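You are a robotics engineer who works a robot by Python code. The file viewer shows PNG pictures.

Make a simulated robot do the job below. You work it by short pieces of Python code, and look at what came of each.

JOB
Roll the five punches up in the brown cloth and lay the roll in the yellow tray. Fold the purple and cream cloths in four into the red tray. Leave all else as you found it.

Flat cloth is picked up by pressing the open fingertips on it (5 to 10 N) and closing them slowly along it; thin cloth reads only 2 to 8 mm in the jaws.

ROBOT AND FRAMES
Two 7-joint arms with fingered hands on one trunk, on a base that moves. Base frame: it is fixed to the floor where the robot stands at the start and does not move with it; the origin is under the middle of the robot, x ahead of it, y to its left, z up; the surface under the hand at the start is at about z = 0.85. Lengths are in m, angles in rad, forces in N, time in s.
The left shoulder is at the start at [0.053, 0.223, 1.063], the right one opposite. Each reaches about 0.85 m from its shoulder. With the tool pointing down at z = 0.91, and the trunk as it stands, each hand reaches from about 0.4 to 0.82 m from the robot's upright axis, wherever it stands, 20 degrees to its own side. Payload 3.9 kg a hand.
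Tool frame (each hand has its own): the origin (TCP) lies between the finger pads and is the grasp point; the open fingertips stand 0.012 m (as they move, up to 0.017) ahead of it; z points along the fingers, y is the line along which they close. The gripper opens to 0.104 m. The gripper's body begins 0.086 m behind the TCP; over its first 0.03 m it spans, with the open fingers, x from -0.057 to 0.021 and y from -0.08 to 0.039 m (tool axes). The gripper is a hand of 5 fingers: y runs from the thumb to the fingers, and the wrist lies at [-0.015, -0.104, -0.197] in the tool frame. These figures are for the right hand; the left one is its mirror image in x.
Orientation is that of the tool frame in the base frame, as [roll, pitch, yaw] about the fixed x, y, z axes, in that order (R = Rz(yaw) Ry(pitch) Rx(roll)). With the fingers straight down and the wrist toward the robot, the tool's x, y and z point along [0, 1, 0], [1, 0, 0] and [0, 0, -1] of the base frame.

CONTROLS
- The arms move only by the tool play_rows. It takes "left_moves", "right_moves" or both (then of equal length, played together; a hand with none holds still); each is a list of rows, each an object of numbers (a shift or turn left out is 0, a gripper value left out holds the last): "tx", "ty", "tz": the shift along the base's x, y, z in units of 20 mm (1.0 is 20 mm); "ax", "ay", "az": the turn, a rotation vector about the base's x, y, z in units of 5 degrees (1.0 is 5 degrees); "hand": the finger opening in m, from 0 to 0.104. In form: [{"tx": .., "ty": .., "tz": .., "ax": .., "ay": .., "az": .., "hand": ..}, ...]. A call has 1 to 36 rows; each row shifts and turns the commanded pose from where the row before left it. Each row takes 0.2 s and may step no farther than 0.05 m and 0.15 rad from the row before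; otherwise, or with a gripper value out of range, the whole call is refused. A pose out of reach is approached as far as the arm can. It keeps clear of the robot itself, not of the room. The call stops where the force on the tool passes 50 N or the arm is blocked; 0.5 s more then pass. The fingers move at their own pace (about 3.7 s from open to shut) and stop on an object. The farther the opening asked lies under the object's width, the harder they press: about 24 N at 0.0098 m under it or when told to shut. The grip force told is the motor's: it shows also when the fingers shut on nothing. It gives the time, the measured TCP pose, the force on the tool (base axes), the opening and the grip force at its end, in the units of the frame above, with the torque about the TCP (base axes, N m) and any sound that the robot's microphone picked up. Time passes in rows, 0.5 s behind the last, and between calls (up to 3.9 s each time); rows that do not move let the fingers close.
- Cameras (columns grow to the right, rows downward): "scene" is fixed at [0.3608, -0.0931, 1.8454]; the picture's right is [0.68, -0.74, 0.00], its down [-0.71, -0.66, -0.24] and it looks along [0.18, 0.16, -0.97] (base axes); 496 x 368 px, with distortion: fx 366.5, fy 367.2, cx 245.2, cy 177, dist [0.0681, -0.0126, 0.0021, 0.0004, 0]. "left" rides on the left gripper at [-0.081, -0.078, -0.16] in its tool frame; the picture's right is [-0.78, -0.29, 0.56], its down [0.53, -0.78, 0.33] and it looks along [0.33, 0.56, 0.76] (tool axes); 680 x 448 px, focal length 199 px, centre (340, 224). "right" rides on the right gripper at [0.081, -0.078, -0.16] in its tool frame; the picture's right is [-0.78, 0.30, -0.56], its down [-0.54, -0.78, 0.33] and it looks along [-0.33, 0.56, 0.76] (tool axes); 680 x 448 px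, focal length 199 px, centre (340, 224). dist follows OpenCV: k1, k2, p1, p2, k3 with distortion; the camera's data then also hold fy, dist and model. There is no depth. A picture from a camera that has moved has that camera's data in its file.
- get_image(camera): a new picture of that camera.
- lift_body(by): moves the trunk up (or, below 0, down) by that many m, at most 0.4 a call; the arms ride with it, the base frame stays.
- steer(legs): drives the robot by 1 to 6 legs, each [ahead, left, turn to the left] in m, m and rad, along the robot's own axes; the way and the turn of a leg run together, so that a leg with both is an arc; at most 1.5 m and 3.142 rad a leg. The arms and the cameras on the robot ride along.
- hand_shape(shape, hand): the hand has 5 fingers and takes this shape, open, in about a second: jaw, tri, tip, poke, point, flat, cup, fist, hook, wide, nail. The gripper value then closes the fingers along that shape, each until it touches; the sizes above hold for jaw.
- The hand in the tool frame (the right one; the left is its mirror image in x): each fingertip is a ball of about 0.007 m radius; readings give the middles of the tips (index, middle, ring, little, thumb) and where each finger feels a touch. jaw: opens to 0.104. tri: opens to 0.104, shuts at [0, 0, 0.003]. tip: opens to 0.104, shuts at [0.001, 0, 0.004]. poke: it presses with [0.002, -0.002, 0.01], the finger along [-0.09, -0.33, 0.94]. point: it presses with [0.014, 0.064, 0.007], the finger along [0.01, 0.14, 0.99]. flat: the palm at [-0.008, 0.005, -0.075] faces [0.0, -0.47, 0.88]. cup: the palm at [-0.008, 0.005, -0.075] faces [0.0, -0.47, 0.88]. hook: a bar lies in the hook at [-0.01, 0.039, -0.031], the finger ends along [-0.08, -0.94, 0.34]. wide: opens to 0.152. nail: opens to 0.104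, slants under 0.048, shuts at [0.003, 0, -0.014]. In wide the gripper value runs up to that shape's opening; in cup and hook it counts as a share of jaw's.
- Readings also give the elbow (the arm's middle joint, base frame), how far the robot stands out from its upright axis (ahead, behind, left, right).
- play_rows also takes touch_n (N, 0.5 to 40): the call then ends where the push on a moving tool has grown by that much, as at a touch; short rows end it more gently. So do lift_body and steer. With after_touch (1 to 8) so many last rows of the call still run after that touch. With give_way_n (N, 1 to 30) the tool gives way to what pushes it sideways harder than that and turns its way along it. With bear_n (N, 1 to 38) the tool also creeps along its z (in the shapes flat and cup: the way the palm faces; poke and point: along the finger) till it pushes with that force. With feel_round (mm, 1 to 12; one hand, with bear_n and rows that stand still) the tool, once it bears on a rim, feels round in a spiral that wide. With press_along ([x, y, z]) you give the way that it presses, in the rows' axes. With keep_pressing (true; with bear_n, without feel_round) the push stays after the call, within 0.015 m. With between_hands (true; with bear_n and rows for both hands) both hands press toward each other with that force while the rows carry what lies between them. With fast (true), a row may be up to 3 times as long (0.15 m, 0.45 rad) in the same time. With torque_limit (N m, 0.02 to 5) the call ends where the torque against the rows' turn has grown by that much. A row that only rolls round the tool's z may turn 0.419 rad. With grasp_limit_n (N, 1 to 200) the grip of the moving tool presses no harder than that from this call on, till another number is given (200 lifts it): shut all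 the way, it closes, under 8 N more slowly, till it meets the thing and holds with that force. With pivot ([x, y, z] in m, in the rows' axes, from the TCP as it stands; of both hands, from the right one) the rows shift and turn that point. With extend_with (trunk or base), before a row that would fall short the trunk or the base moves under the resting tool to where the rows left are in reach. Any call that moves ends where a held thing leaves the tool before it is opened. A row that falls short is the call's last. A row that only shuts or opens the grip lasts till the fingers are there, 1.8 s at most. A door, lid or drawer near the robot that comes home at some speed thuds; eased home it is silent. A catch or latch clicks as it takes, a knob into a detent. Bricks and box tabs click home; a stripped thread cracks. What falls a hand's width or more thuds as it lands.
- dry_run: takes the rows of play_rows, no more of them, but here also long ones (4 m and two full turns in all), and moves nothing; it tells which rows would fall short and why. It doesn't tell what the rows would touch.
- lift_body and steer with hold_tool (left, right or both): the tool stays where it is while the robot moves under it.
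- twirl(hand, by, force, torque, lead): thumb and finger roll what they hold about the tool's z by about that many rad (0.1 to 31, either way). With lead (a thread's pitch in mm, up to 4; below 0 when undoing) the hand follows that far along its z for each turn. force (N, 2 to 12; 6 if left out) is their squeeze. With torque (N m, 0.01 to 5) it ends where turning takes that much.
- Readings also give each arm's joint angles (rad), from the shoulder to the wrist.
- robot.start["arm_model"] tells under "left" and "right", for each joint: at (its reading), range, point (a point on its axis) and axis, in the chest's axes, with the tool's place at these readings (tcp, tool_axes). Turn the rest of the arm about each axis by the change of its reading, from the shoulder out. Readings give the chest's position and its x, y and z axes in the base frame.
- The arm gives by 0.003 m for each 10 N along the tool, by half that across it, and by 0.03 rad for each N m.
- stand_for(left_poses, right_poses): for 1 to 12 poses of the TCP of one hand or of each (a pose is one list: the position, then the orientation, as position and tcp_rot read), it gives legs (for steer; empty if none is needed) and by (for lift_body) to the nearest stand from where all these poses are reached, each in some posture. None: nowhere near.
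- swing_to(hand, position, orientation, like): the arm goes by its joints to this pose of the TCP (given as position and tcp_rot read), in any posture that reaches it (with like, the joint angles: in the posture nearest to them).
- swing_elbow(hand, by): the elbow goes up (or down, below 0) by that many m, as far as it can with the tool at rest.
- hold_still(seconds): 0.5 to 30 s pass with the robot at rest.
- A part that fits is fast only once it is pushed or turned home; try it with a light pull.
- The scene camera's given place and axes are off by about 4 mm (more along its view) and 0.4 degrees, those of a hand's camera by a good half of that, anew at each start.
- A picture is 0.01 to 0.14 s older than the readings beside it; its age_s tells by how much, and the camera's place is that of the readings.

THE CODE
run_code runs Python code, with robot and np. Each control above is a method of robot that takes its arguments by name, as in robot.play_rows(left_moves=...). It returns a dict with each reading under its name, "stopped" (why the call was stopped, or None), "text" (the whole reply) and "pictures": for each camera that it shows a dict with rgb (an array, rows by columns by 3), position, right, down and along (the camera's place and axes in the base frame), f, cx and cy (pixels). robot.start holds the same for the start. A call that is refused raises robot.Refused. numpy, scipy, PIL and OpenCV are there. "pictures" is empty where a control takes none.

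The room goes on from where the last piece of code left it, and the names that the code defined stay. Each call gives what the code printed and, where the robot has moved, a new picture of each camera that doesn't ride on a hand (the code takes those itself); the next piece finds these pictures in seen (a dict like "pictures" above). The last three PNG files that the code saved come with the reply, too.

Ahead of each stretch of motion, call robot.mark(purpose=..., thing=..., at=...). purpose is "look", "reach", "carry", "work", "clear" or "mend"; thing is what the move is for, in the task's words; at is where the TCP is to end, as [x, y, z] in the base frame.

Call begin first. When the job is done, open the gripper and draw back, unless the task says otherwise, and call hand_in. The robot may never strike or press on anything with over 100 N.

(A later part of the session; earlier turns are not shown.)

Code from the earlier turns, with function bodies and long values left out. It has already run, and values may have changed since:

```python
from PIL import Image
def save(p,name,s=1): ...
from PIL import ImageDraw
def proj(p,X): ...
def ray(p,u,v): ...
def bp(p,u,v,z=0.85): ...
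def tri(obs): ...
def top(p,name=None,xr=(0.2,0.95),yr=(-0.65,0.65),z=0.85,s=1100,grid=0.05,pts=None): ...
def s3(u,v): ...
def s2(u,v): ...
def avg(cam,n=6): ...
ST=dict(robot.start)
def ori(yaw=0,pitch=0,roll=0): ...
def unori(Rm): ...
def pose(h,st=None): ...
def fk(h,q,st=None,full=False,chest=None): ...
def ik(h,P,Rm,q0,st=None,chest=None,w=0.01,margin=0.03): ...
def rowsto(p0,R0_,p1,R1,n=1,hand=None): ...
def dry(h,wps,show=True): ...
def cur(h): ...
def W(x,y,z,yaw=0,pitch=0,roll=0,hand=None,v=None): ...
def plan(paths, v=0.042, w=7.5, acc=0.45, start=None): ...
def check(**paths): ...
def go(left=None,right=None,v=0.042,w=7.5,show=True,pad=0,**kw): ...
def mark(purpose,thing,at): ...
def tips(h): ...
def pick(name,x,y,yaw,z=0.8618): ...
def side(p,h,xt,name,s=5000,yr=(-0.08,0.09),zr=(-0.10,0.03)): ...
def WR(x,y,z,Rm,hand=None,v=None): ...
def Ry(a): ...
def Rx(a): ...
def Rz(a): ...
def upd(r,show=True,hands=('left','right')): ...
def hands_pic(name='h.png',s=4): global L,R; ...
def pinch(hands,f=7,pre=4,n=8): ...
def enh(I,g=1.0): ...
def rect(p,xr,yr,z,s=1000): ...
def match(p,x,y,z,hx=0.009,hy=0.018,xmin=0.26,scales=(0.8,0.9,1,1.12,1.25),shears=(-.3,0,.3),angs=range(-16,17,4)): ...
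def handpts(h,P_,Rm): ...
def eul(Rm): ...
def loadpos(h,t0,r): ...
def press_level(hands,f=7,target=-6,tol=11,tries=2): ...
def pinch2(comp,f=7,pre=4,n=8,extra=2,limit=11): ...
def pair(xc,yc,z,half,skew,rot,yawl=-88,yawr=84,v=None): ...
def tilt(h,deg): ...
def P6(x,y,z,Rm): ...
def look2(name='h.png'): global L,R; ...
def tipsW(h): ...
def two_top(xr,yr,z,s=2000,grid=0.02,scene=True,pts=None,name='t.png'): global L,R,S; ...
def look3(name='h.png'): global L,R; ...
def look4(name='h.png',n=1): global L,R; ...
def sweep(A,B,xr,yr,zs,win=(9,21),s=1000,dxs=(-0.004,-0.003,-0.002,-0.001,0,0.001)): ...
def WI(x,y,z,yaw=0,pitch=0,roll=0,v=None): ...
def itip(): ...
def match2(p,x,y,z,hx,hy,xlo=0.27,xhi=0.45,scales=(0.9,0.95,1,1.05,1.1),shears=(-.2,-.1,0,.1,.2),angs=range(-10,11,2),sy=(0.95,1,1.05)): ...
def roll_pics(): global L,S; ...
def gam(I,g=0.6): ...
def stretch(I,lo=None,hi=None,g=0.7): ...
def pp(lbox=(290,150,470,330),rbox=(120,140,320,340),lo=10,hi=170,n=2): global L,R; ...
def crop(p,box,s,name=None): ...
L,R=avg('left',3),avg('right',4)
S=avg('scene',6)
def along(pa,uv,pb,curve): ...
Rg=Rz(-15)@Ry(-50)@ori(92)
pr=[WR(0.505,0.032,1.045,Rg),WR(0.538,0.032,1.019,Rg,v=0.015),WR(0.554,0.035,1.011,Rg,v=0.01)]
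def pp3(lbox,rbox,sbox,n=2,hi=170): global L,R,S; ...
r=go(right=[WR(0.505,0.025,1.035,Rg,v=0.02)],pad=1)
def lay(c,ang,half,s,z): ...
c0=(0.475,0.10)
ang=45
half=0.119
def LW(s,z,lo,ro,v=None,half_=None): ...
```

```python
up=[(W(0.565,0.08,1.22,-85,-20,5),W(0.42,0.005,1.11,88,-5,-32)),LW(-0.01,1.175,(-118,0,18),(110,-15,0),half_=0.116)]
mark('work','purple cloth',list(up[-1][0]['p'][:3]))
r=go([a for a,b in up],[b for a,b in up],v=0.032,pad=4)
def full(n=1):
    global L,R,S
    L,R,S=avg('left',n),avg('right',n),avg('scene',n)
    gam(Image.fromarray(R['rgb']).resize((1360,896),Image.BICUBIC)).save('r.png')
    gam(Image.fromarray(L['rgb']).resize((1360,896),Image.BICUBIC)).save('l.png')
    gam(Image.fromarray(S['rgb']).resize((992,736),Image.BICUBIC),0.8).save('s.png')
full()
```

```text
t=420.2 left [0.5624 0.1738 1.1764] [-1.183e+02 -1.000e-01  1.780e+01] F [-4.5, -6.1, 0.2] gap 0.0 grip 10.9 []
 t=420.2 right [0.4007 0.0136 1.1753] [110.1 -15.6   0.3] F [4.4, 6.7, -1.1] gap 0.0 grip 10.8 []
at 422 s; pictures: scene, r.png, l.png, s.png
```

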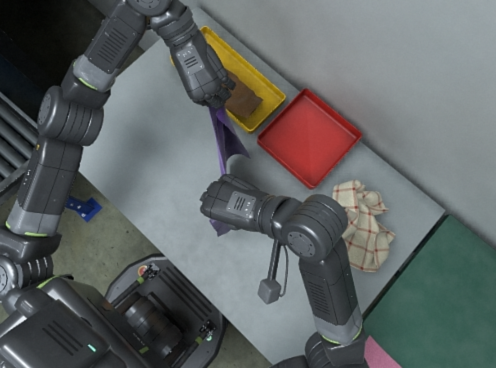

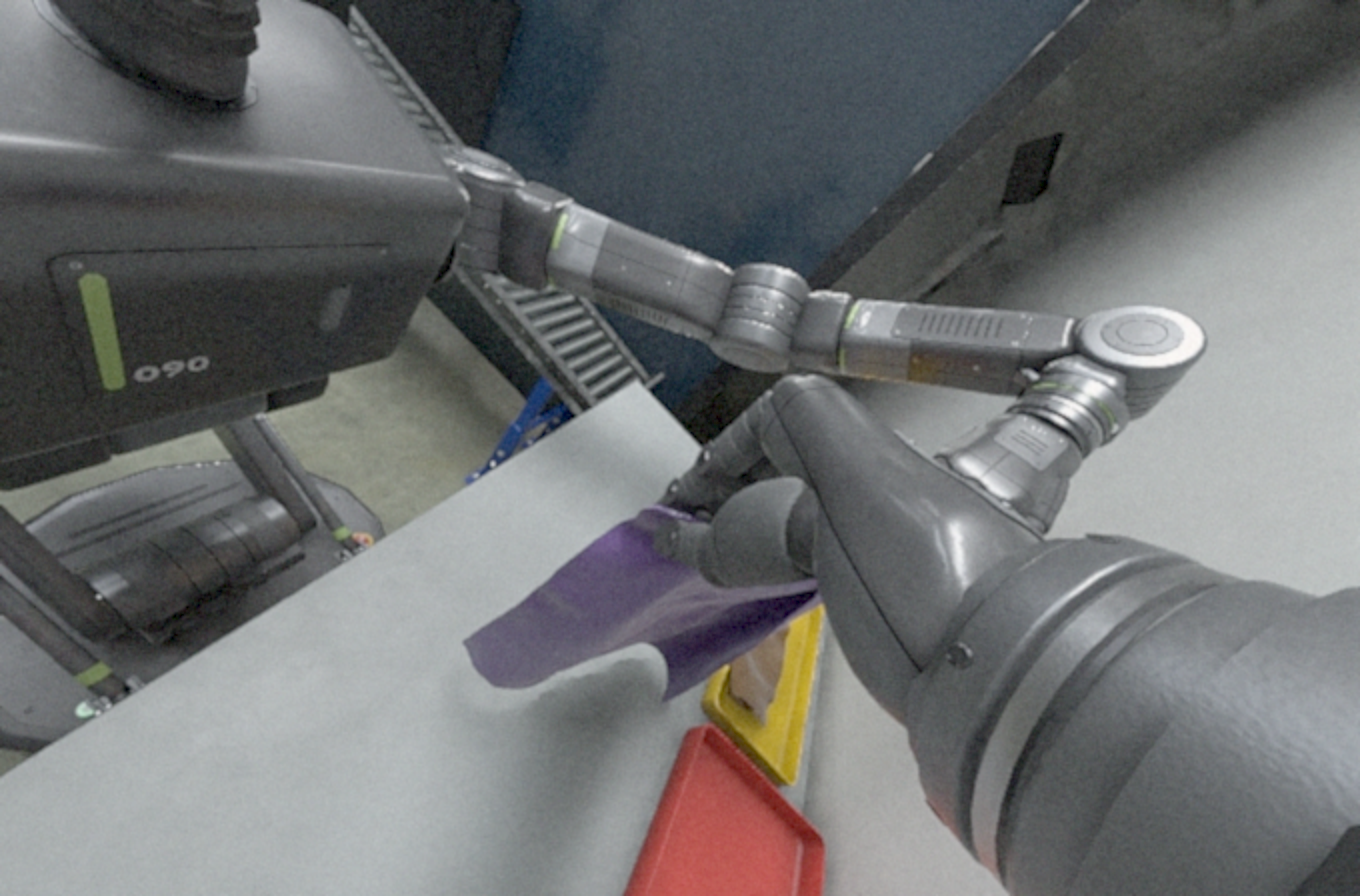

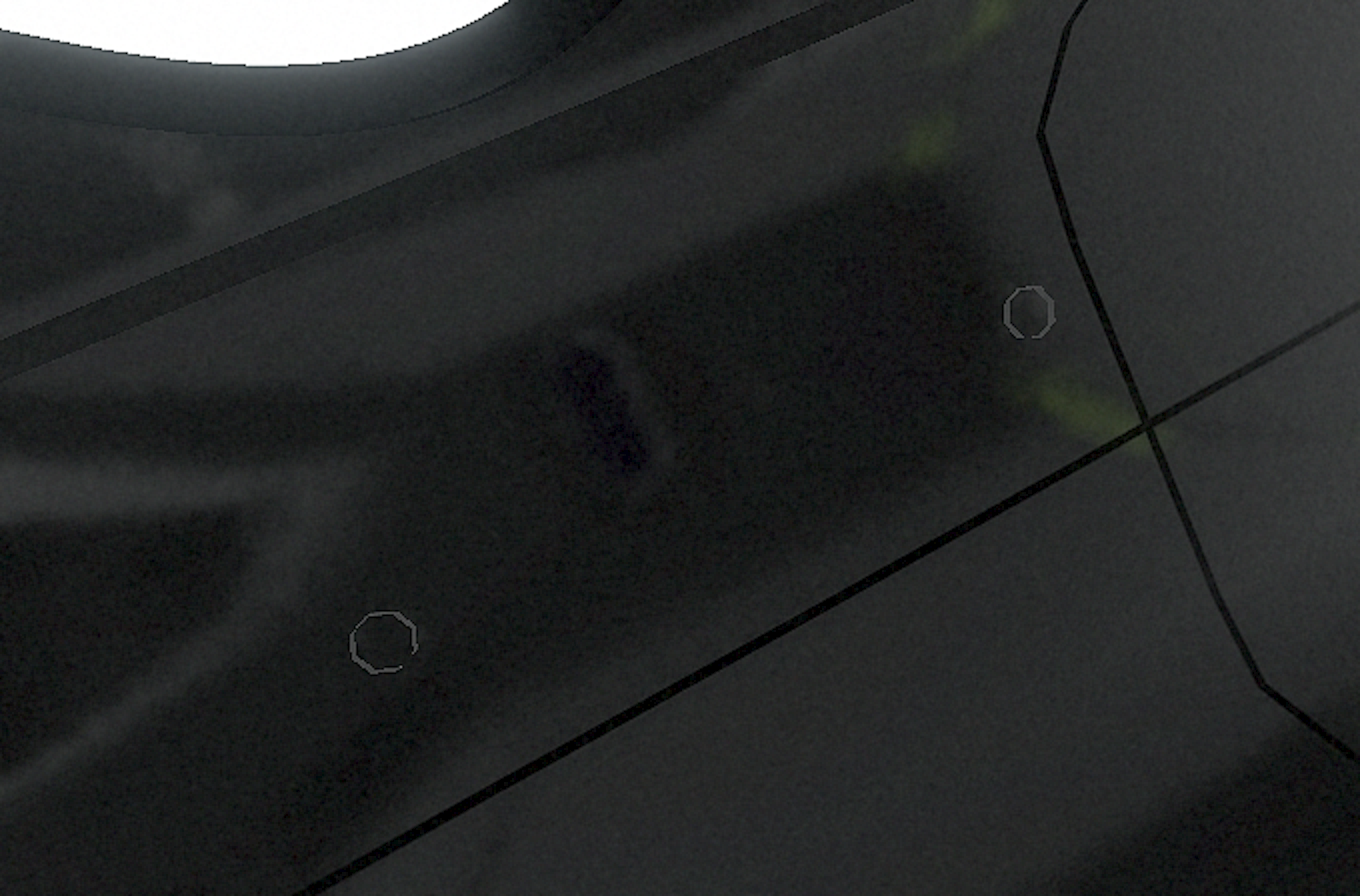

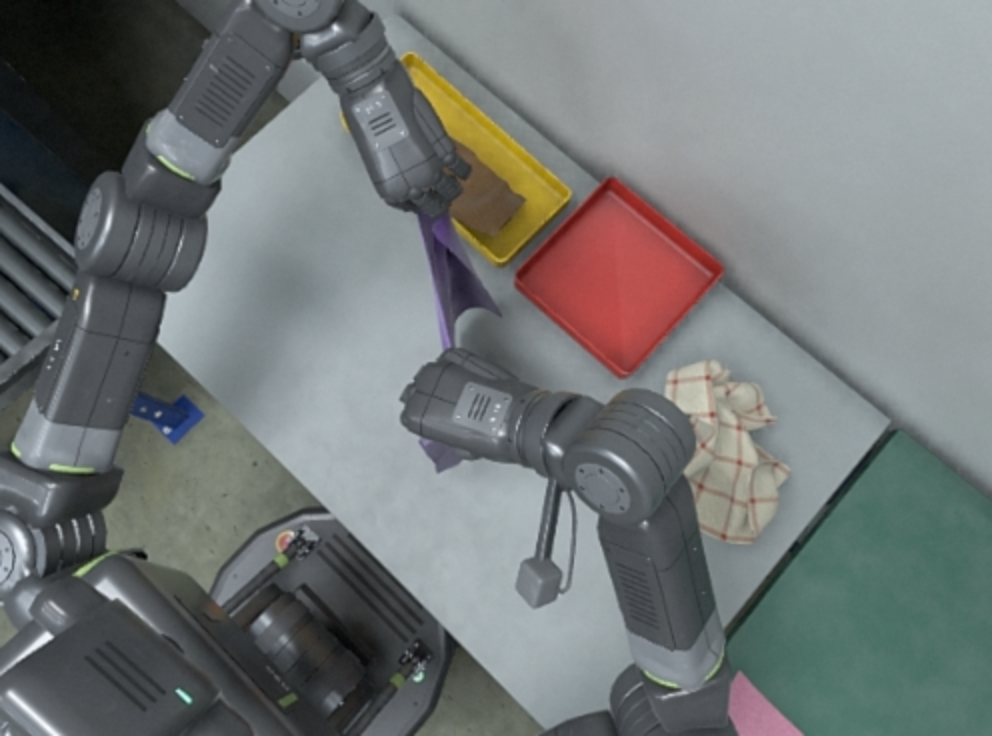

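```python
r=robot.play_rows(left_moves=[dict(tx=-0.08,ty=-0.08)]*2+[{}],right_moves=[dict(tx=0.08,ty=0.08)]*2+[{}]); upd(r)
R=avg('right',3); S=avg('scene',4)
a=stretch(crop(R,(215,235,425,365),4),10,170); b=stretch(crop(S,(190,90,270,250),6),10,170)
I=Image.new('RGB',(a.width+b.width,max(a.height,b.height))); I.paste(a,(0,0)); I.paste(b,(a.width,0)); I.save('h.png')
print(tri([(R,332.5,350),(S,250,158)])); print(tri([(R,232.5,320.5),(S,210,220)]))
```

```text
t=423.4 left [0.5606 0.1721 1.1764] [-118.2   -0.    17.7] F [-1.6, -2.2, 0.1] gap 0.0 grip 10.9 []
 t=423.4 right [0.4036 0.0153 1.1764] [110.  -15.4   0.4] F [1.6, 2.7, -0.2] gap 0.0 grip 10.8 []
(array([0.5790519 , 0.0927458 , 0.90905015]), [array([0.3, 1.1]), array([-0.8,  0.1])])
(array([0.39569515, 0.10336554, 0.60678356]), [array([0.8, 0.7]), array([-0.7,  0.7])])
at 424 s; pictures: scene, h.png
```

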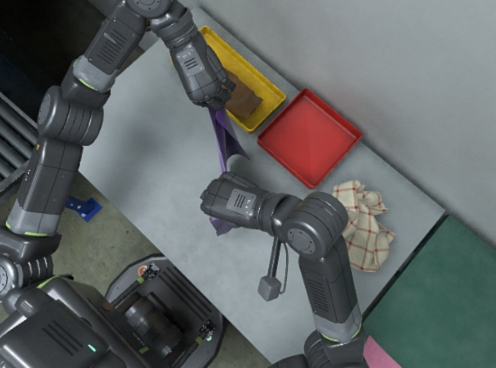

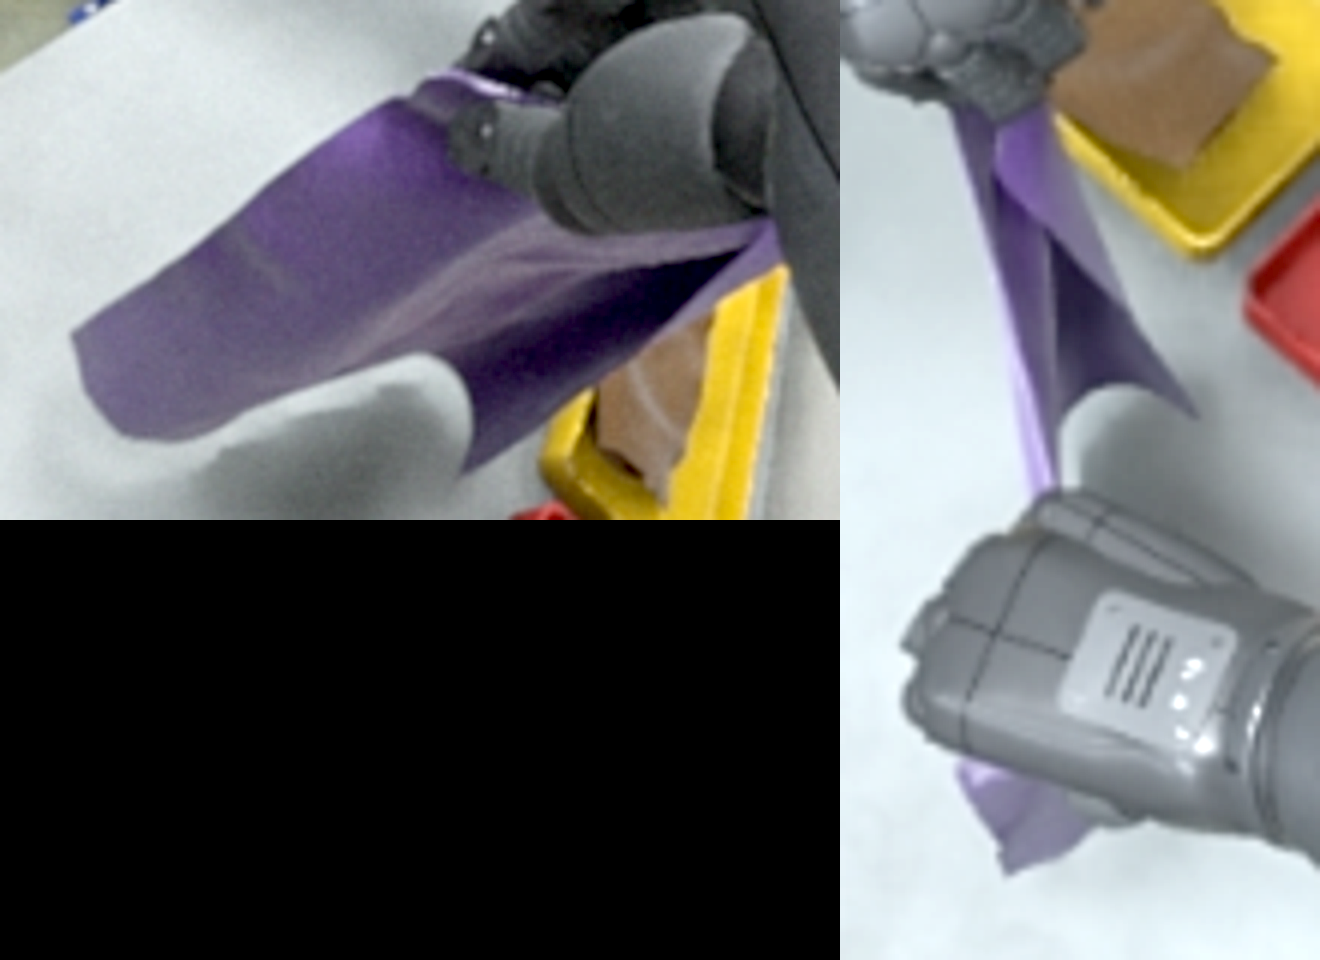

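```python
def PW(xc,yc,z,ang,half,lo,ro,v=None,hl=None,hr=None):
    a=np.radians(ang); d=np.array([np.cos(a),np.sin(a)])*half
    return W(xc+d[0],yc+d[1],z,*lo,hand=hl,v=v),W(xc-d[0],yc-d[1],z,*ro,hand=hr)
def both(ps): return [a for a,b in ps],[b for a,b in ps]
ps=[PW(0.54,0.085,1.17,68,0.109,(-105,-8,16),(110,-20,-5)),PW(0.58,0.08,1.145,88,0.109,(-95,-10,15),(110,-20,-10),v=0.025),PW(0.56,0.08,1.115,88,0.109,(-95,-10,12),(110,-20,-8),v=0.025),PW(0.44,0.08,0.985,88,0.109,(-95,-5,5),(108,-12,0),v=0.03),PW(0.318,0.08,0.875,88,0.109,(-95,0,0),(105,-5,0),v=0.025)]
pl,pr=both(ps)
if check(left=pl,right=pr):
    mark('work','purple cloth',list(pl[-1]['p'][:3]))
    r=go(pl,pr,v=0.03)
    full()
```

```text
22 rows: every row is in reach
 t=429.3 left [0.3226 0.1885 0.8744] [-95.1  -0.1   0.8] F [1.0, -4.3, 0.6] gap 0.0 grip 10.9 []
 t=429.3 right [ 0.3137 -0.0277  0.8746] [105.2  -5.2  -0.2] F [-0.7, 4.6, -0.3] gap 0.0 grip 10.8 []
at 429 s; pictures: scene, r.png, l.png, s.png
```

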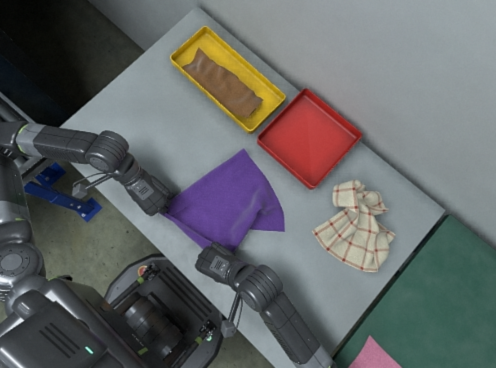

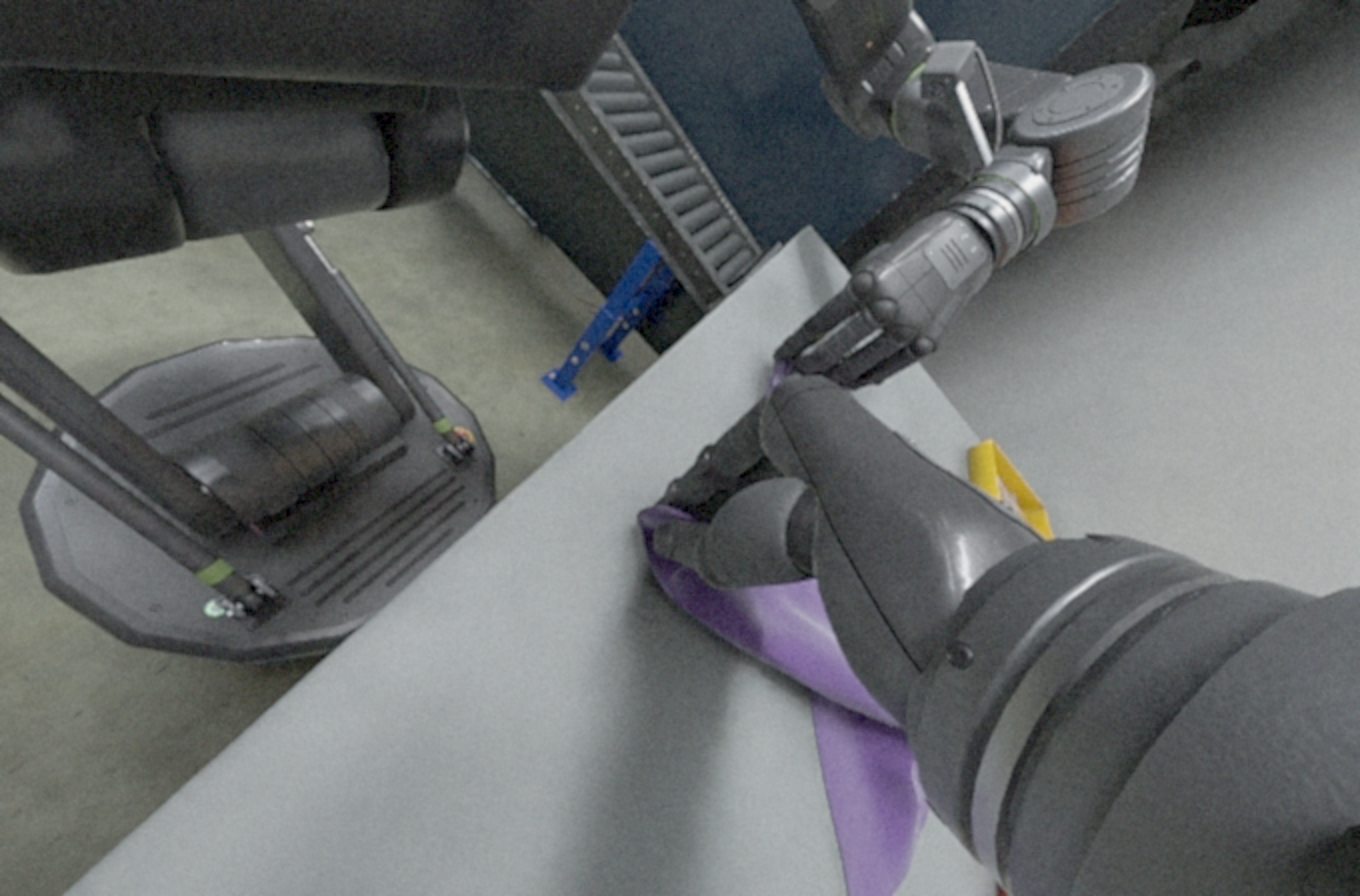

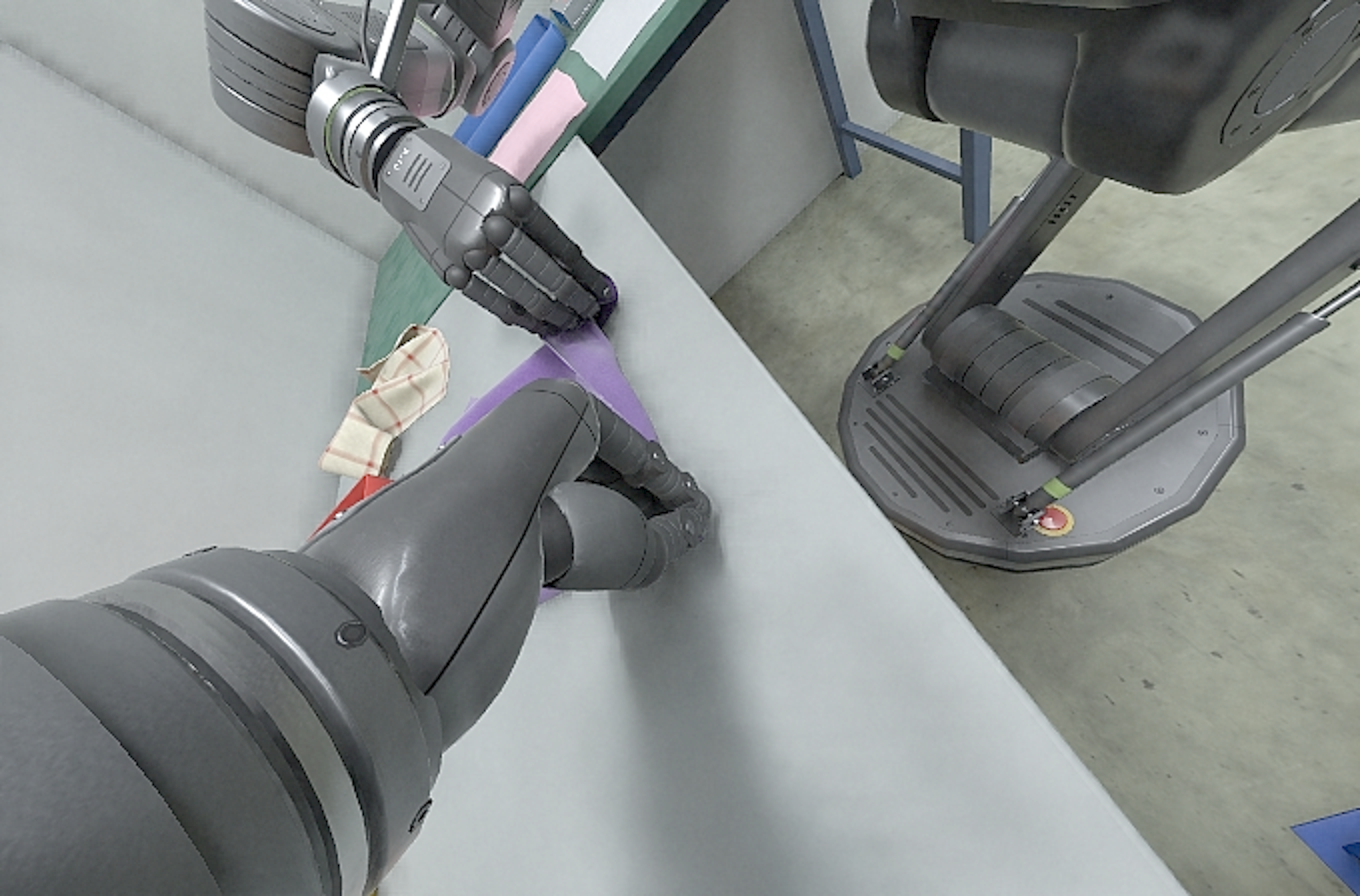

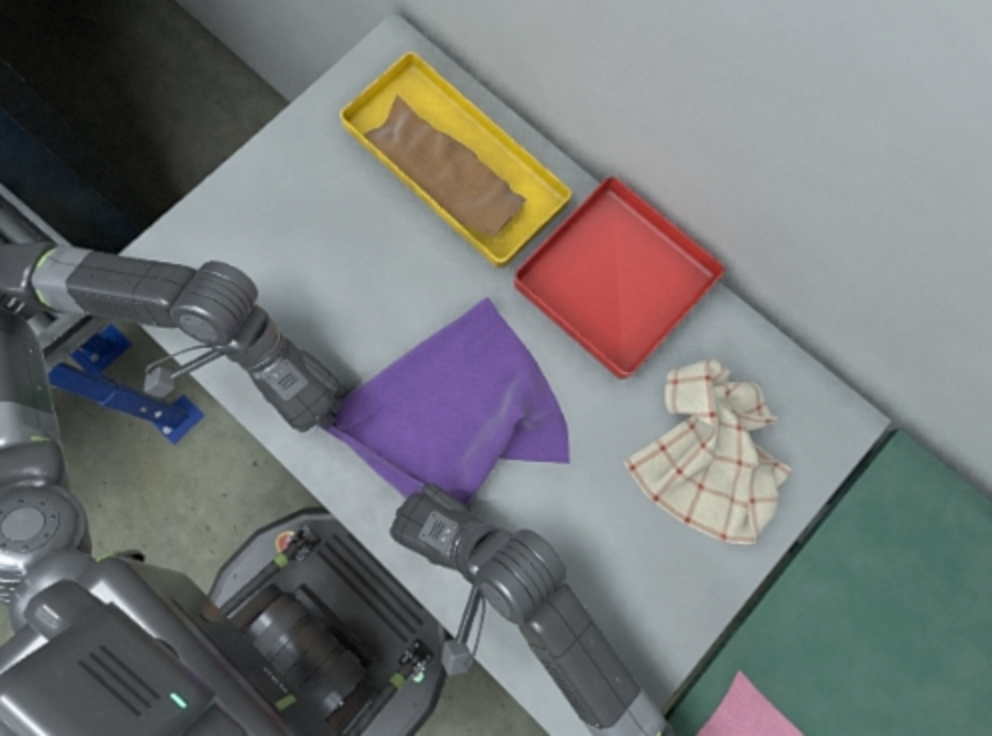

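```python
def tv(p=None,xr=(0.24,0.66),yr=(-0.20,0.32),z=0.852,s=2500,name='t.png',hi=170,pts=None,grid=0.02):
    p=p or avg('scene',8)
    I=stretch(top(p,None,xr,yr,z,s,0,pts=pts),10,hi); d=ImageDraw.Draw(I,'RGBA'); Wd,H=I.size
    for x in np.arange(np.ceil(xr[0]/grid-1e-6)*grid,xr[1],grid):
        r_=(xr[1]-x)*s; d.line([(0,r_),(Wd,r_)],fill=(0,0,0,40)); d.text((2,r_),'%.2f'%x,fill=(200,0,0,255))
    for y in np.arange(np.ceil(yr[0]/grid-1e-6)*grid,yr[1],grid):
        c_=(yr[1]-y)*s; d.line([(c_,0),(c_,H)],fill=(0,0,0,40)); d.text((c_+2,2),'%.2f'%y,fill=(200,0,0,255))
    if name: I.save(name)
    return I
tv()
```

```text
at 429 s; pictures: t.png
```

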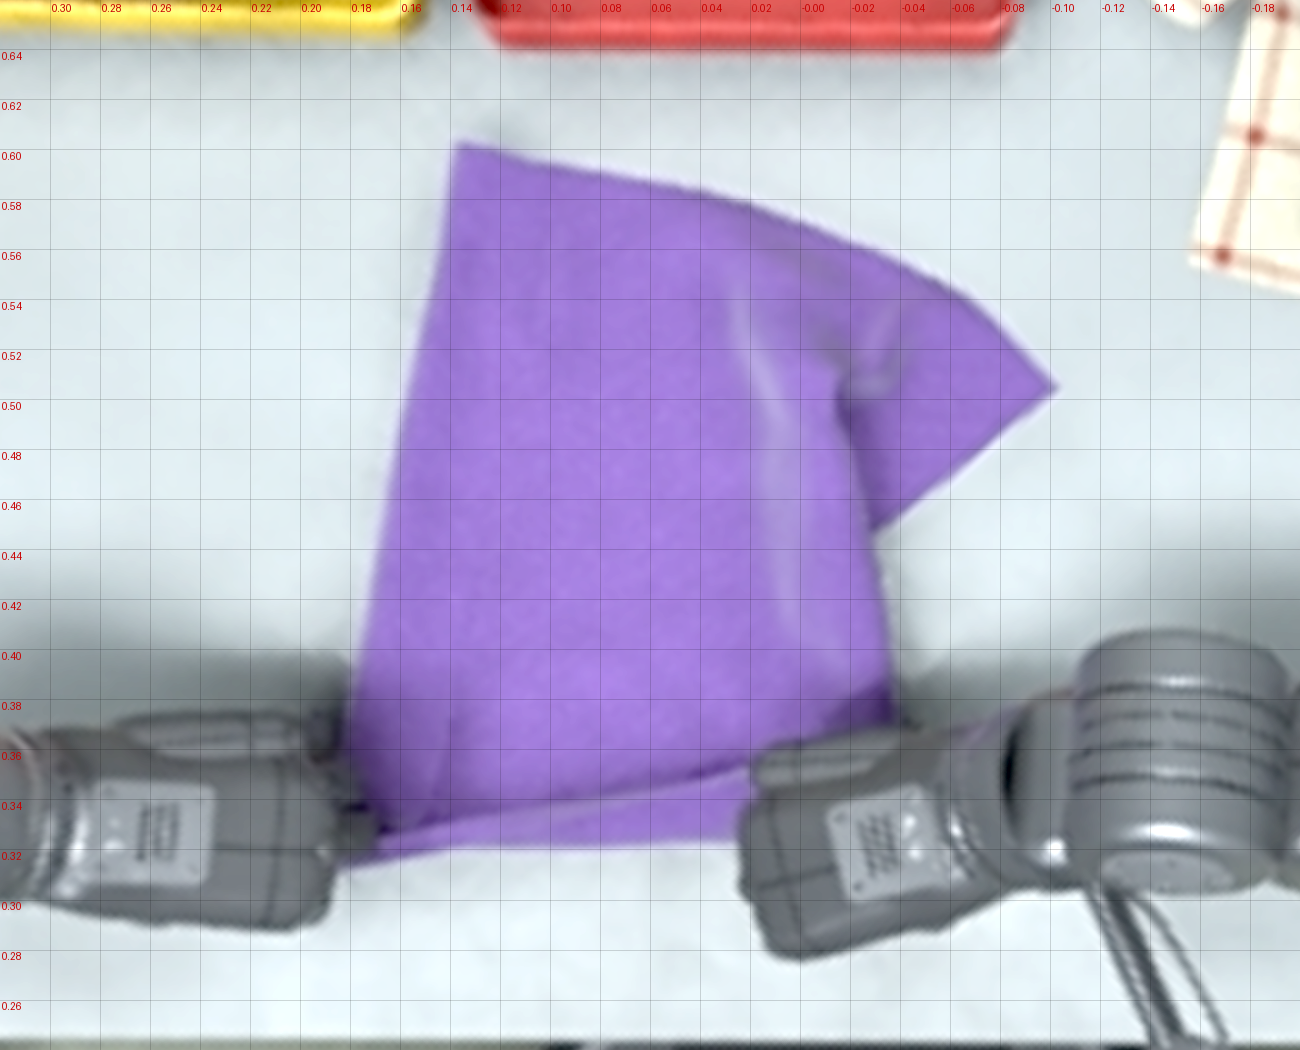

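```python
pl=[W(0.320,0.187,0.884,-95,0,3,v=0.006),W(0.314,0.190,0.884,-95,0,3,hand=0.04,v=0.001),W(0.335,0.215,0.925,-92,0,0),W(0.40,0.23,0.95,-90,0,0)]
pr=[W(0.312,-0.025,0.884,107,-5,-8),W(0.308,-0.030,0.884,107,-5,-8,hand=0.04),W(0.315,-0.06,0.925,100,-3,-3),W(0.335,-0.09,0.95,85,0,0)]
if check(left=pl,right=pr):
    mark('clear','purple cloth',[0.40,0.23,0.95])
    r=go(pl,pr)
    full(3); tv(S)
```

```text
16 rows: every row is in reach
 t=433.8 left [0.3997 0.2291 0.9501] [-90.    0.2  -0.4] F [-0.3, 0.1, -0.1] gap 0.0391 grip 0.0 []
 t=433.8 right [ 0.3353 -0.092   0.9493] [84.3  0.5 -0.3] F [0.0, 0.5, 0.0] gap 0.0393 grip 0.0 []
at 434 s; pictures: scene, l.png, s.png, t.png
```

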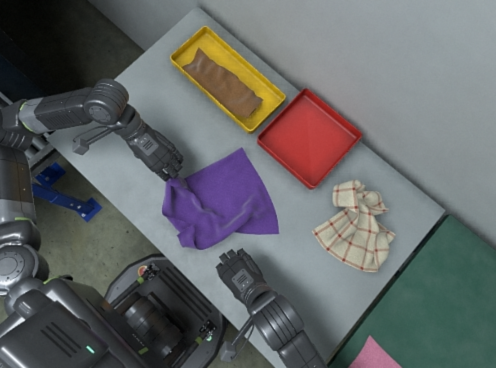

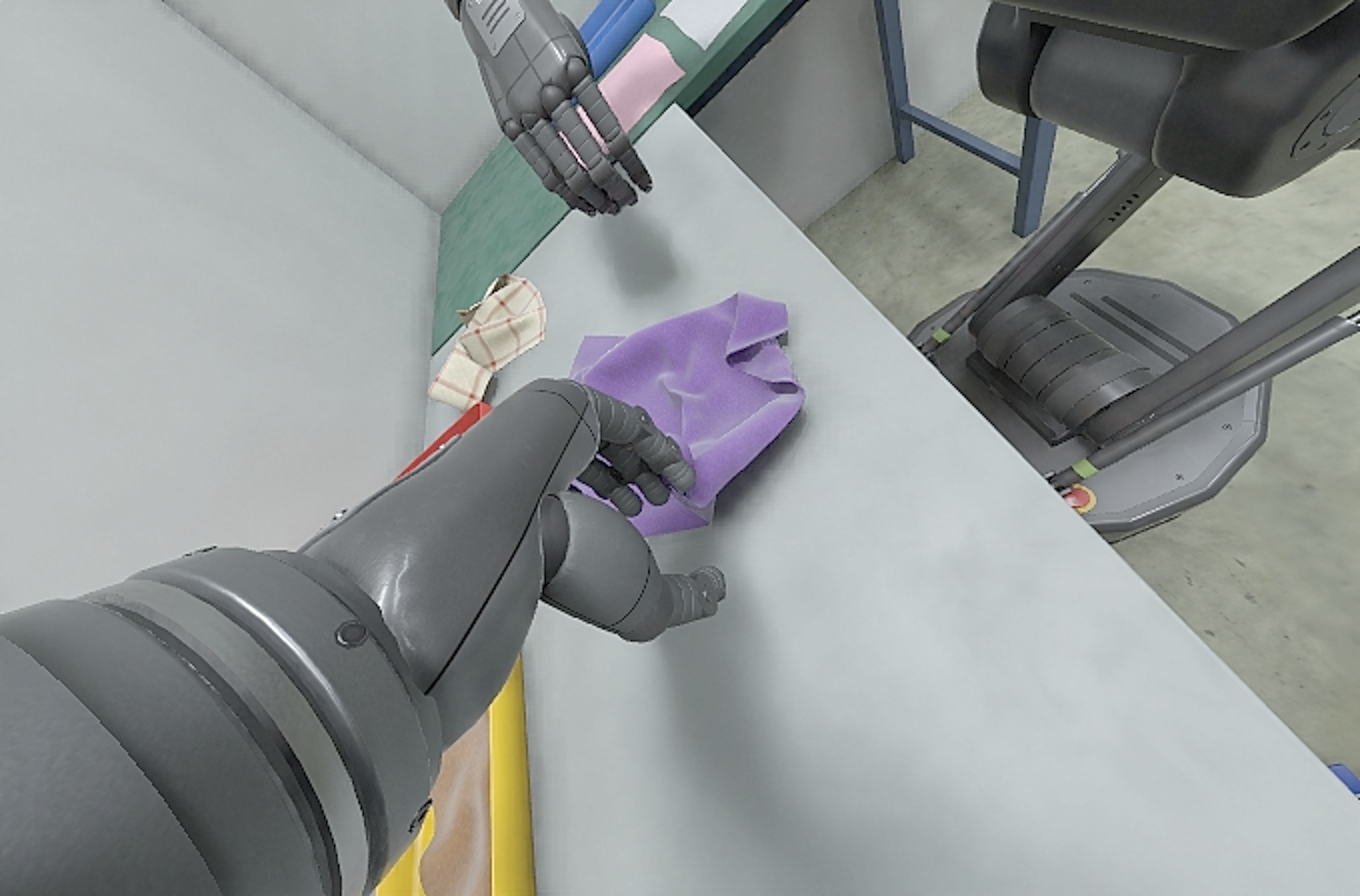

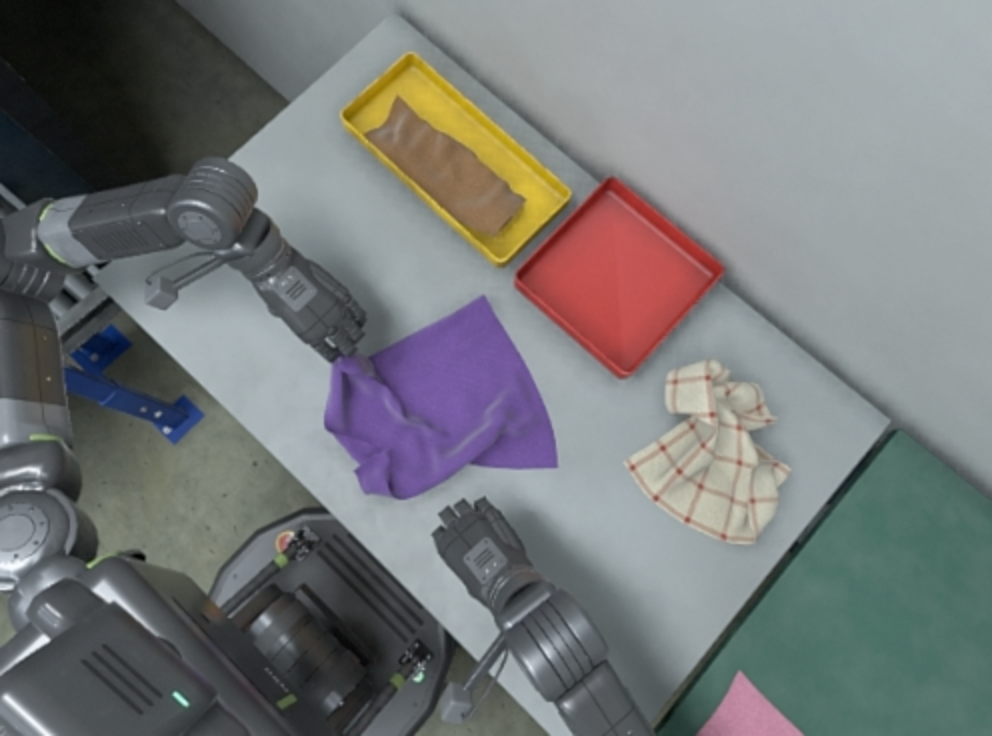

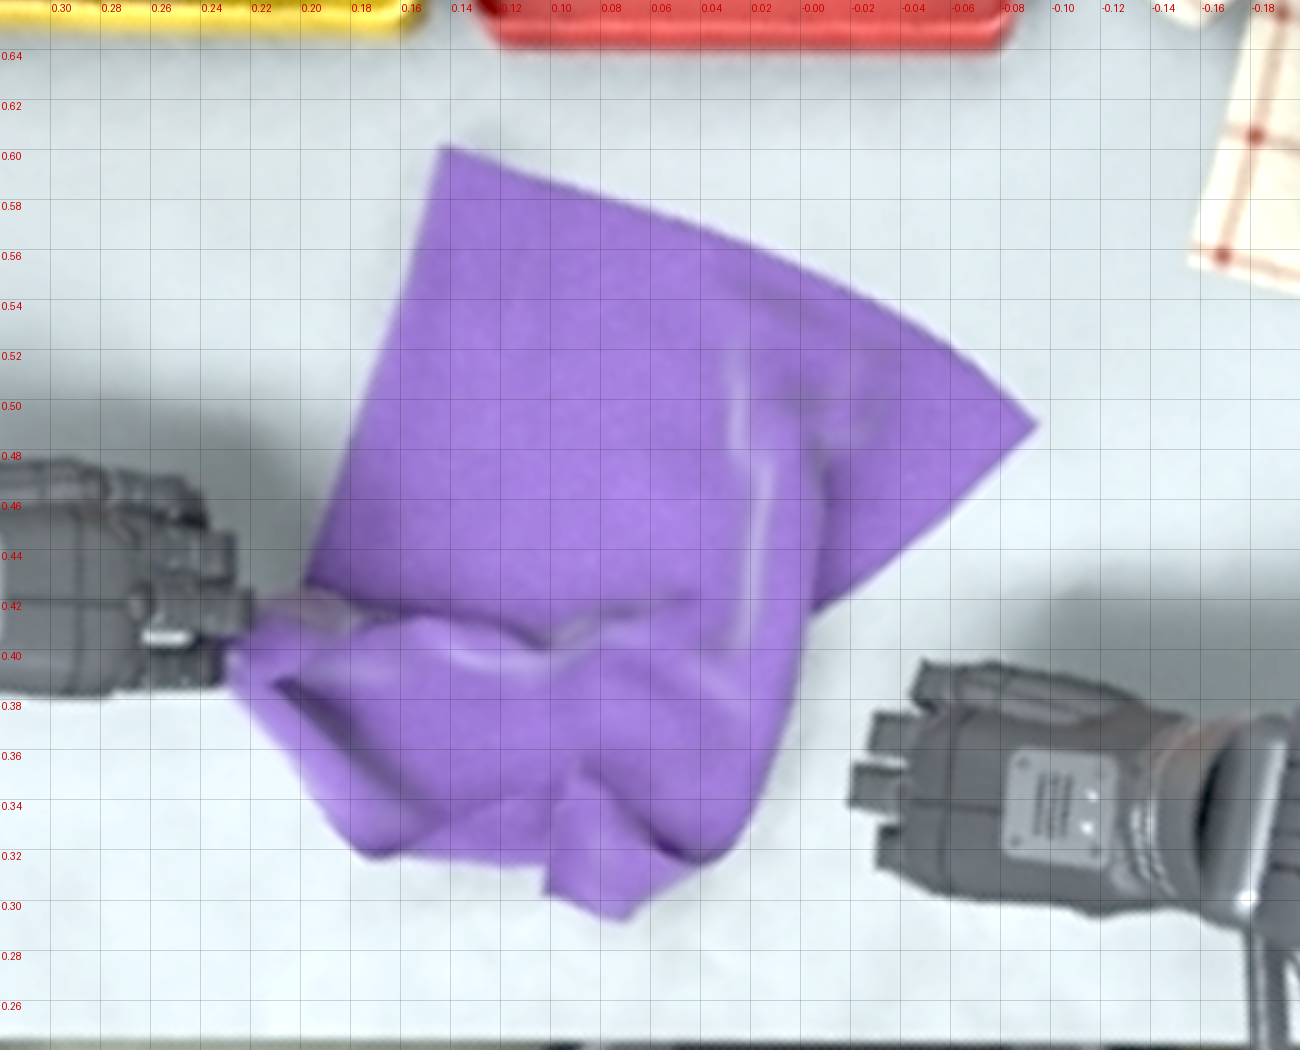

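```python
pp3((290,200,390,290),(200,60,380,220),(150,150,215,215),n=4)
print(ST['left_fingertips'])
gam(Image.fromarray(R['rgb']).resize((1360,896),Image.BICUBIC)).save('r.png')
```

```text
[[-0.0058, 0.027, 0.0036], [0.0112, 0.0266, 0.0043], [0.0271, 0.0273, -0.0003], [0.0438, 0.029, -0.0119], [-0.0002, -0.028, 0.0041]]
at 434 s; pictures: h.png, r.png
```

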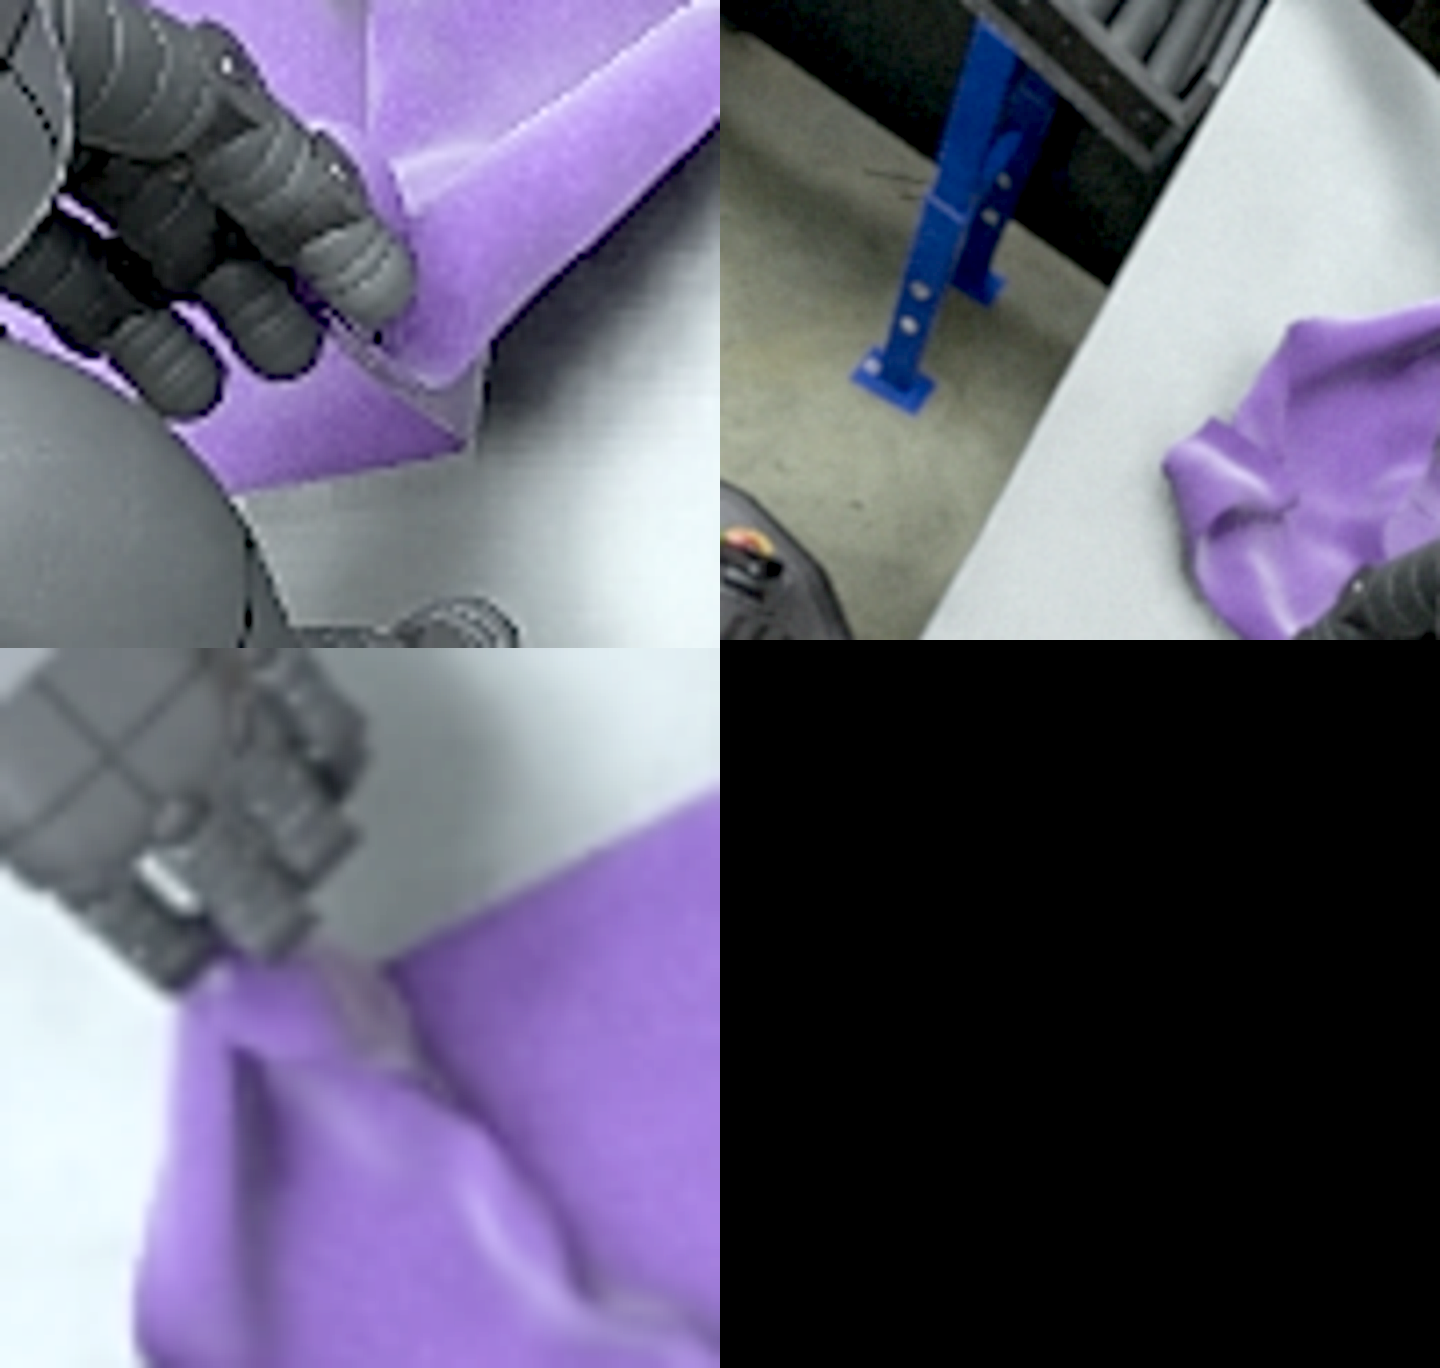

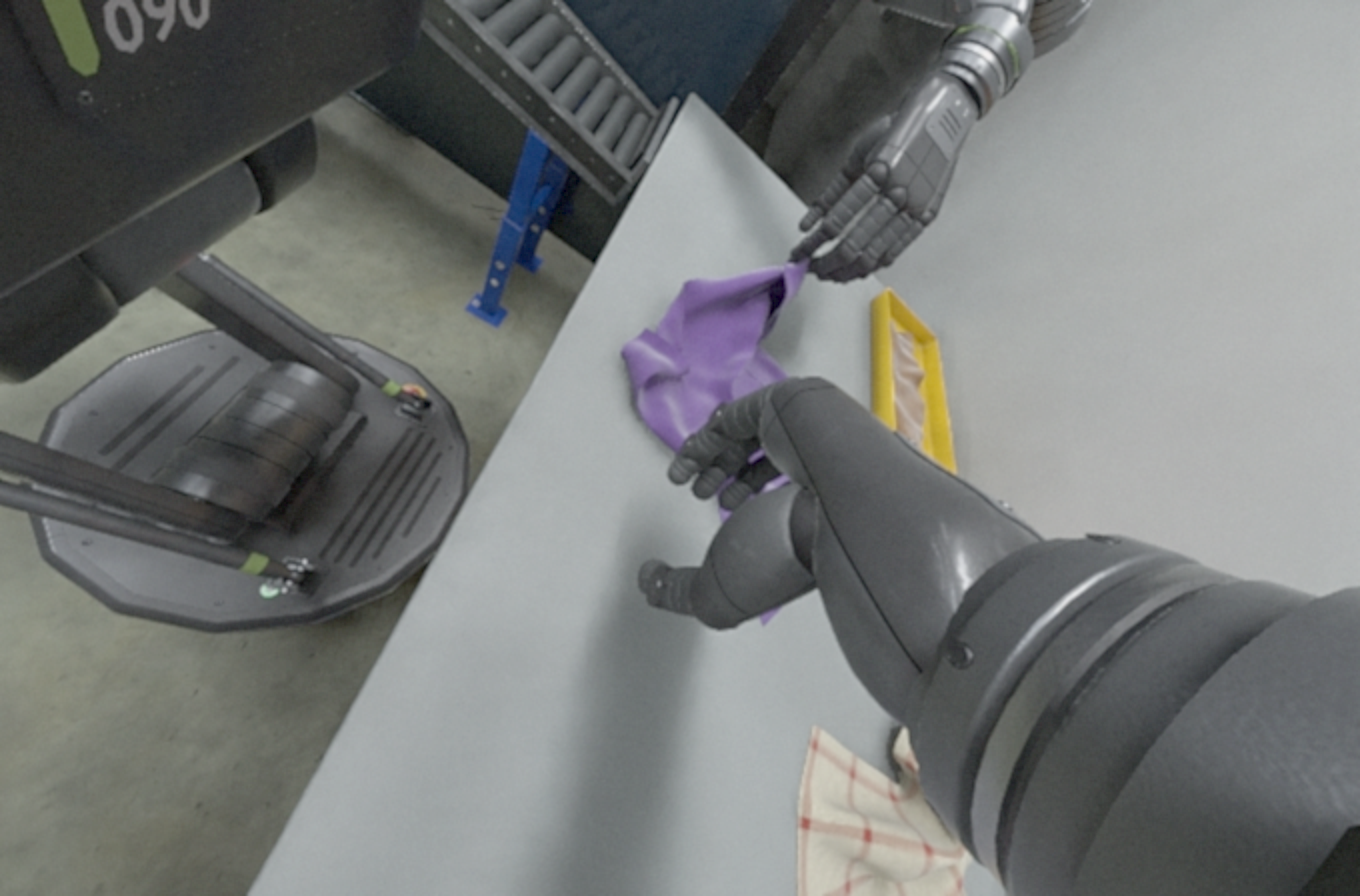

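```python
mark('mend','purple cloth',[0.40,0.229,0.95])
r=robot.hand_shape(shape='point',hand='left'); upd(r,hands=['left'])
R=avg('right',2); stretch(crop(R,(290,60,490,260),5),10,170).save('r.png')
```

```text
t=435.5 left [0.3997 0.2292 0.9502] [-90.    0.2  -0.4] F [-0.3, 0.3, -0.1] gap 0.0 grip 0.0 []
at 436 s; pictures: scene, r.png
```

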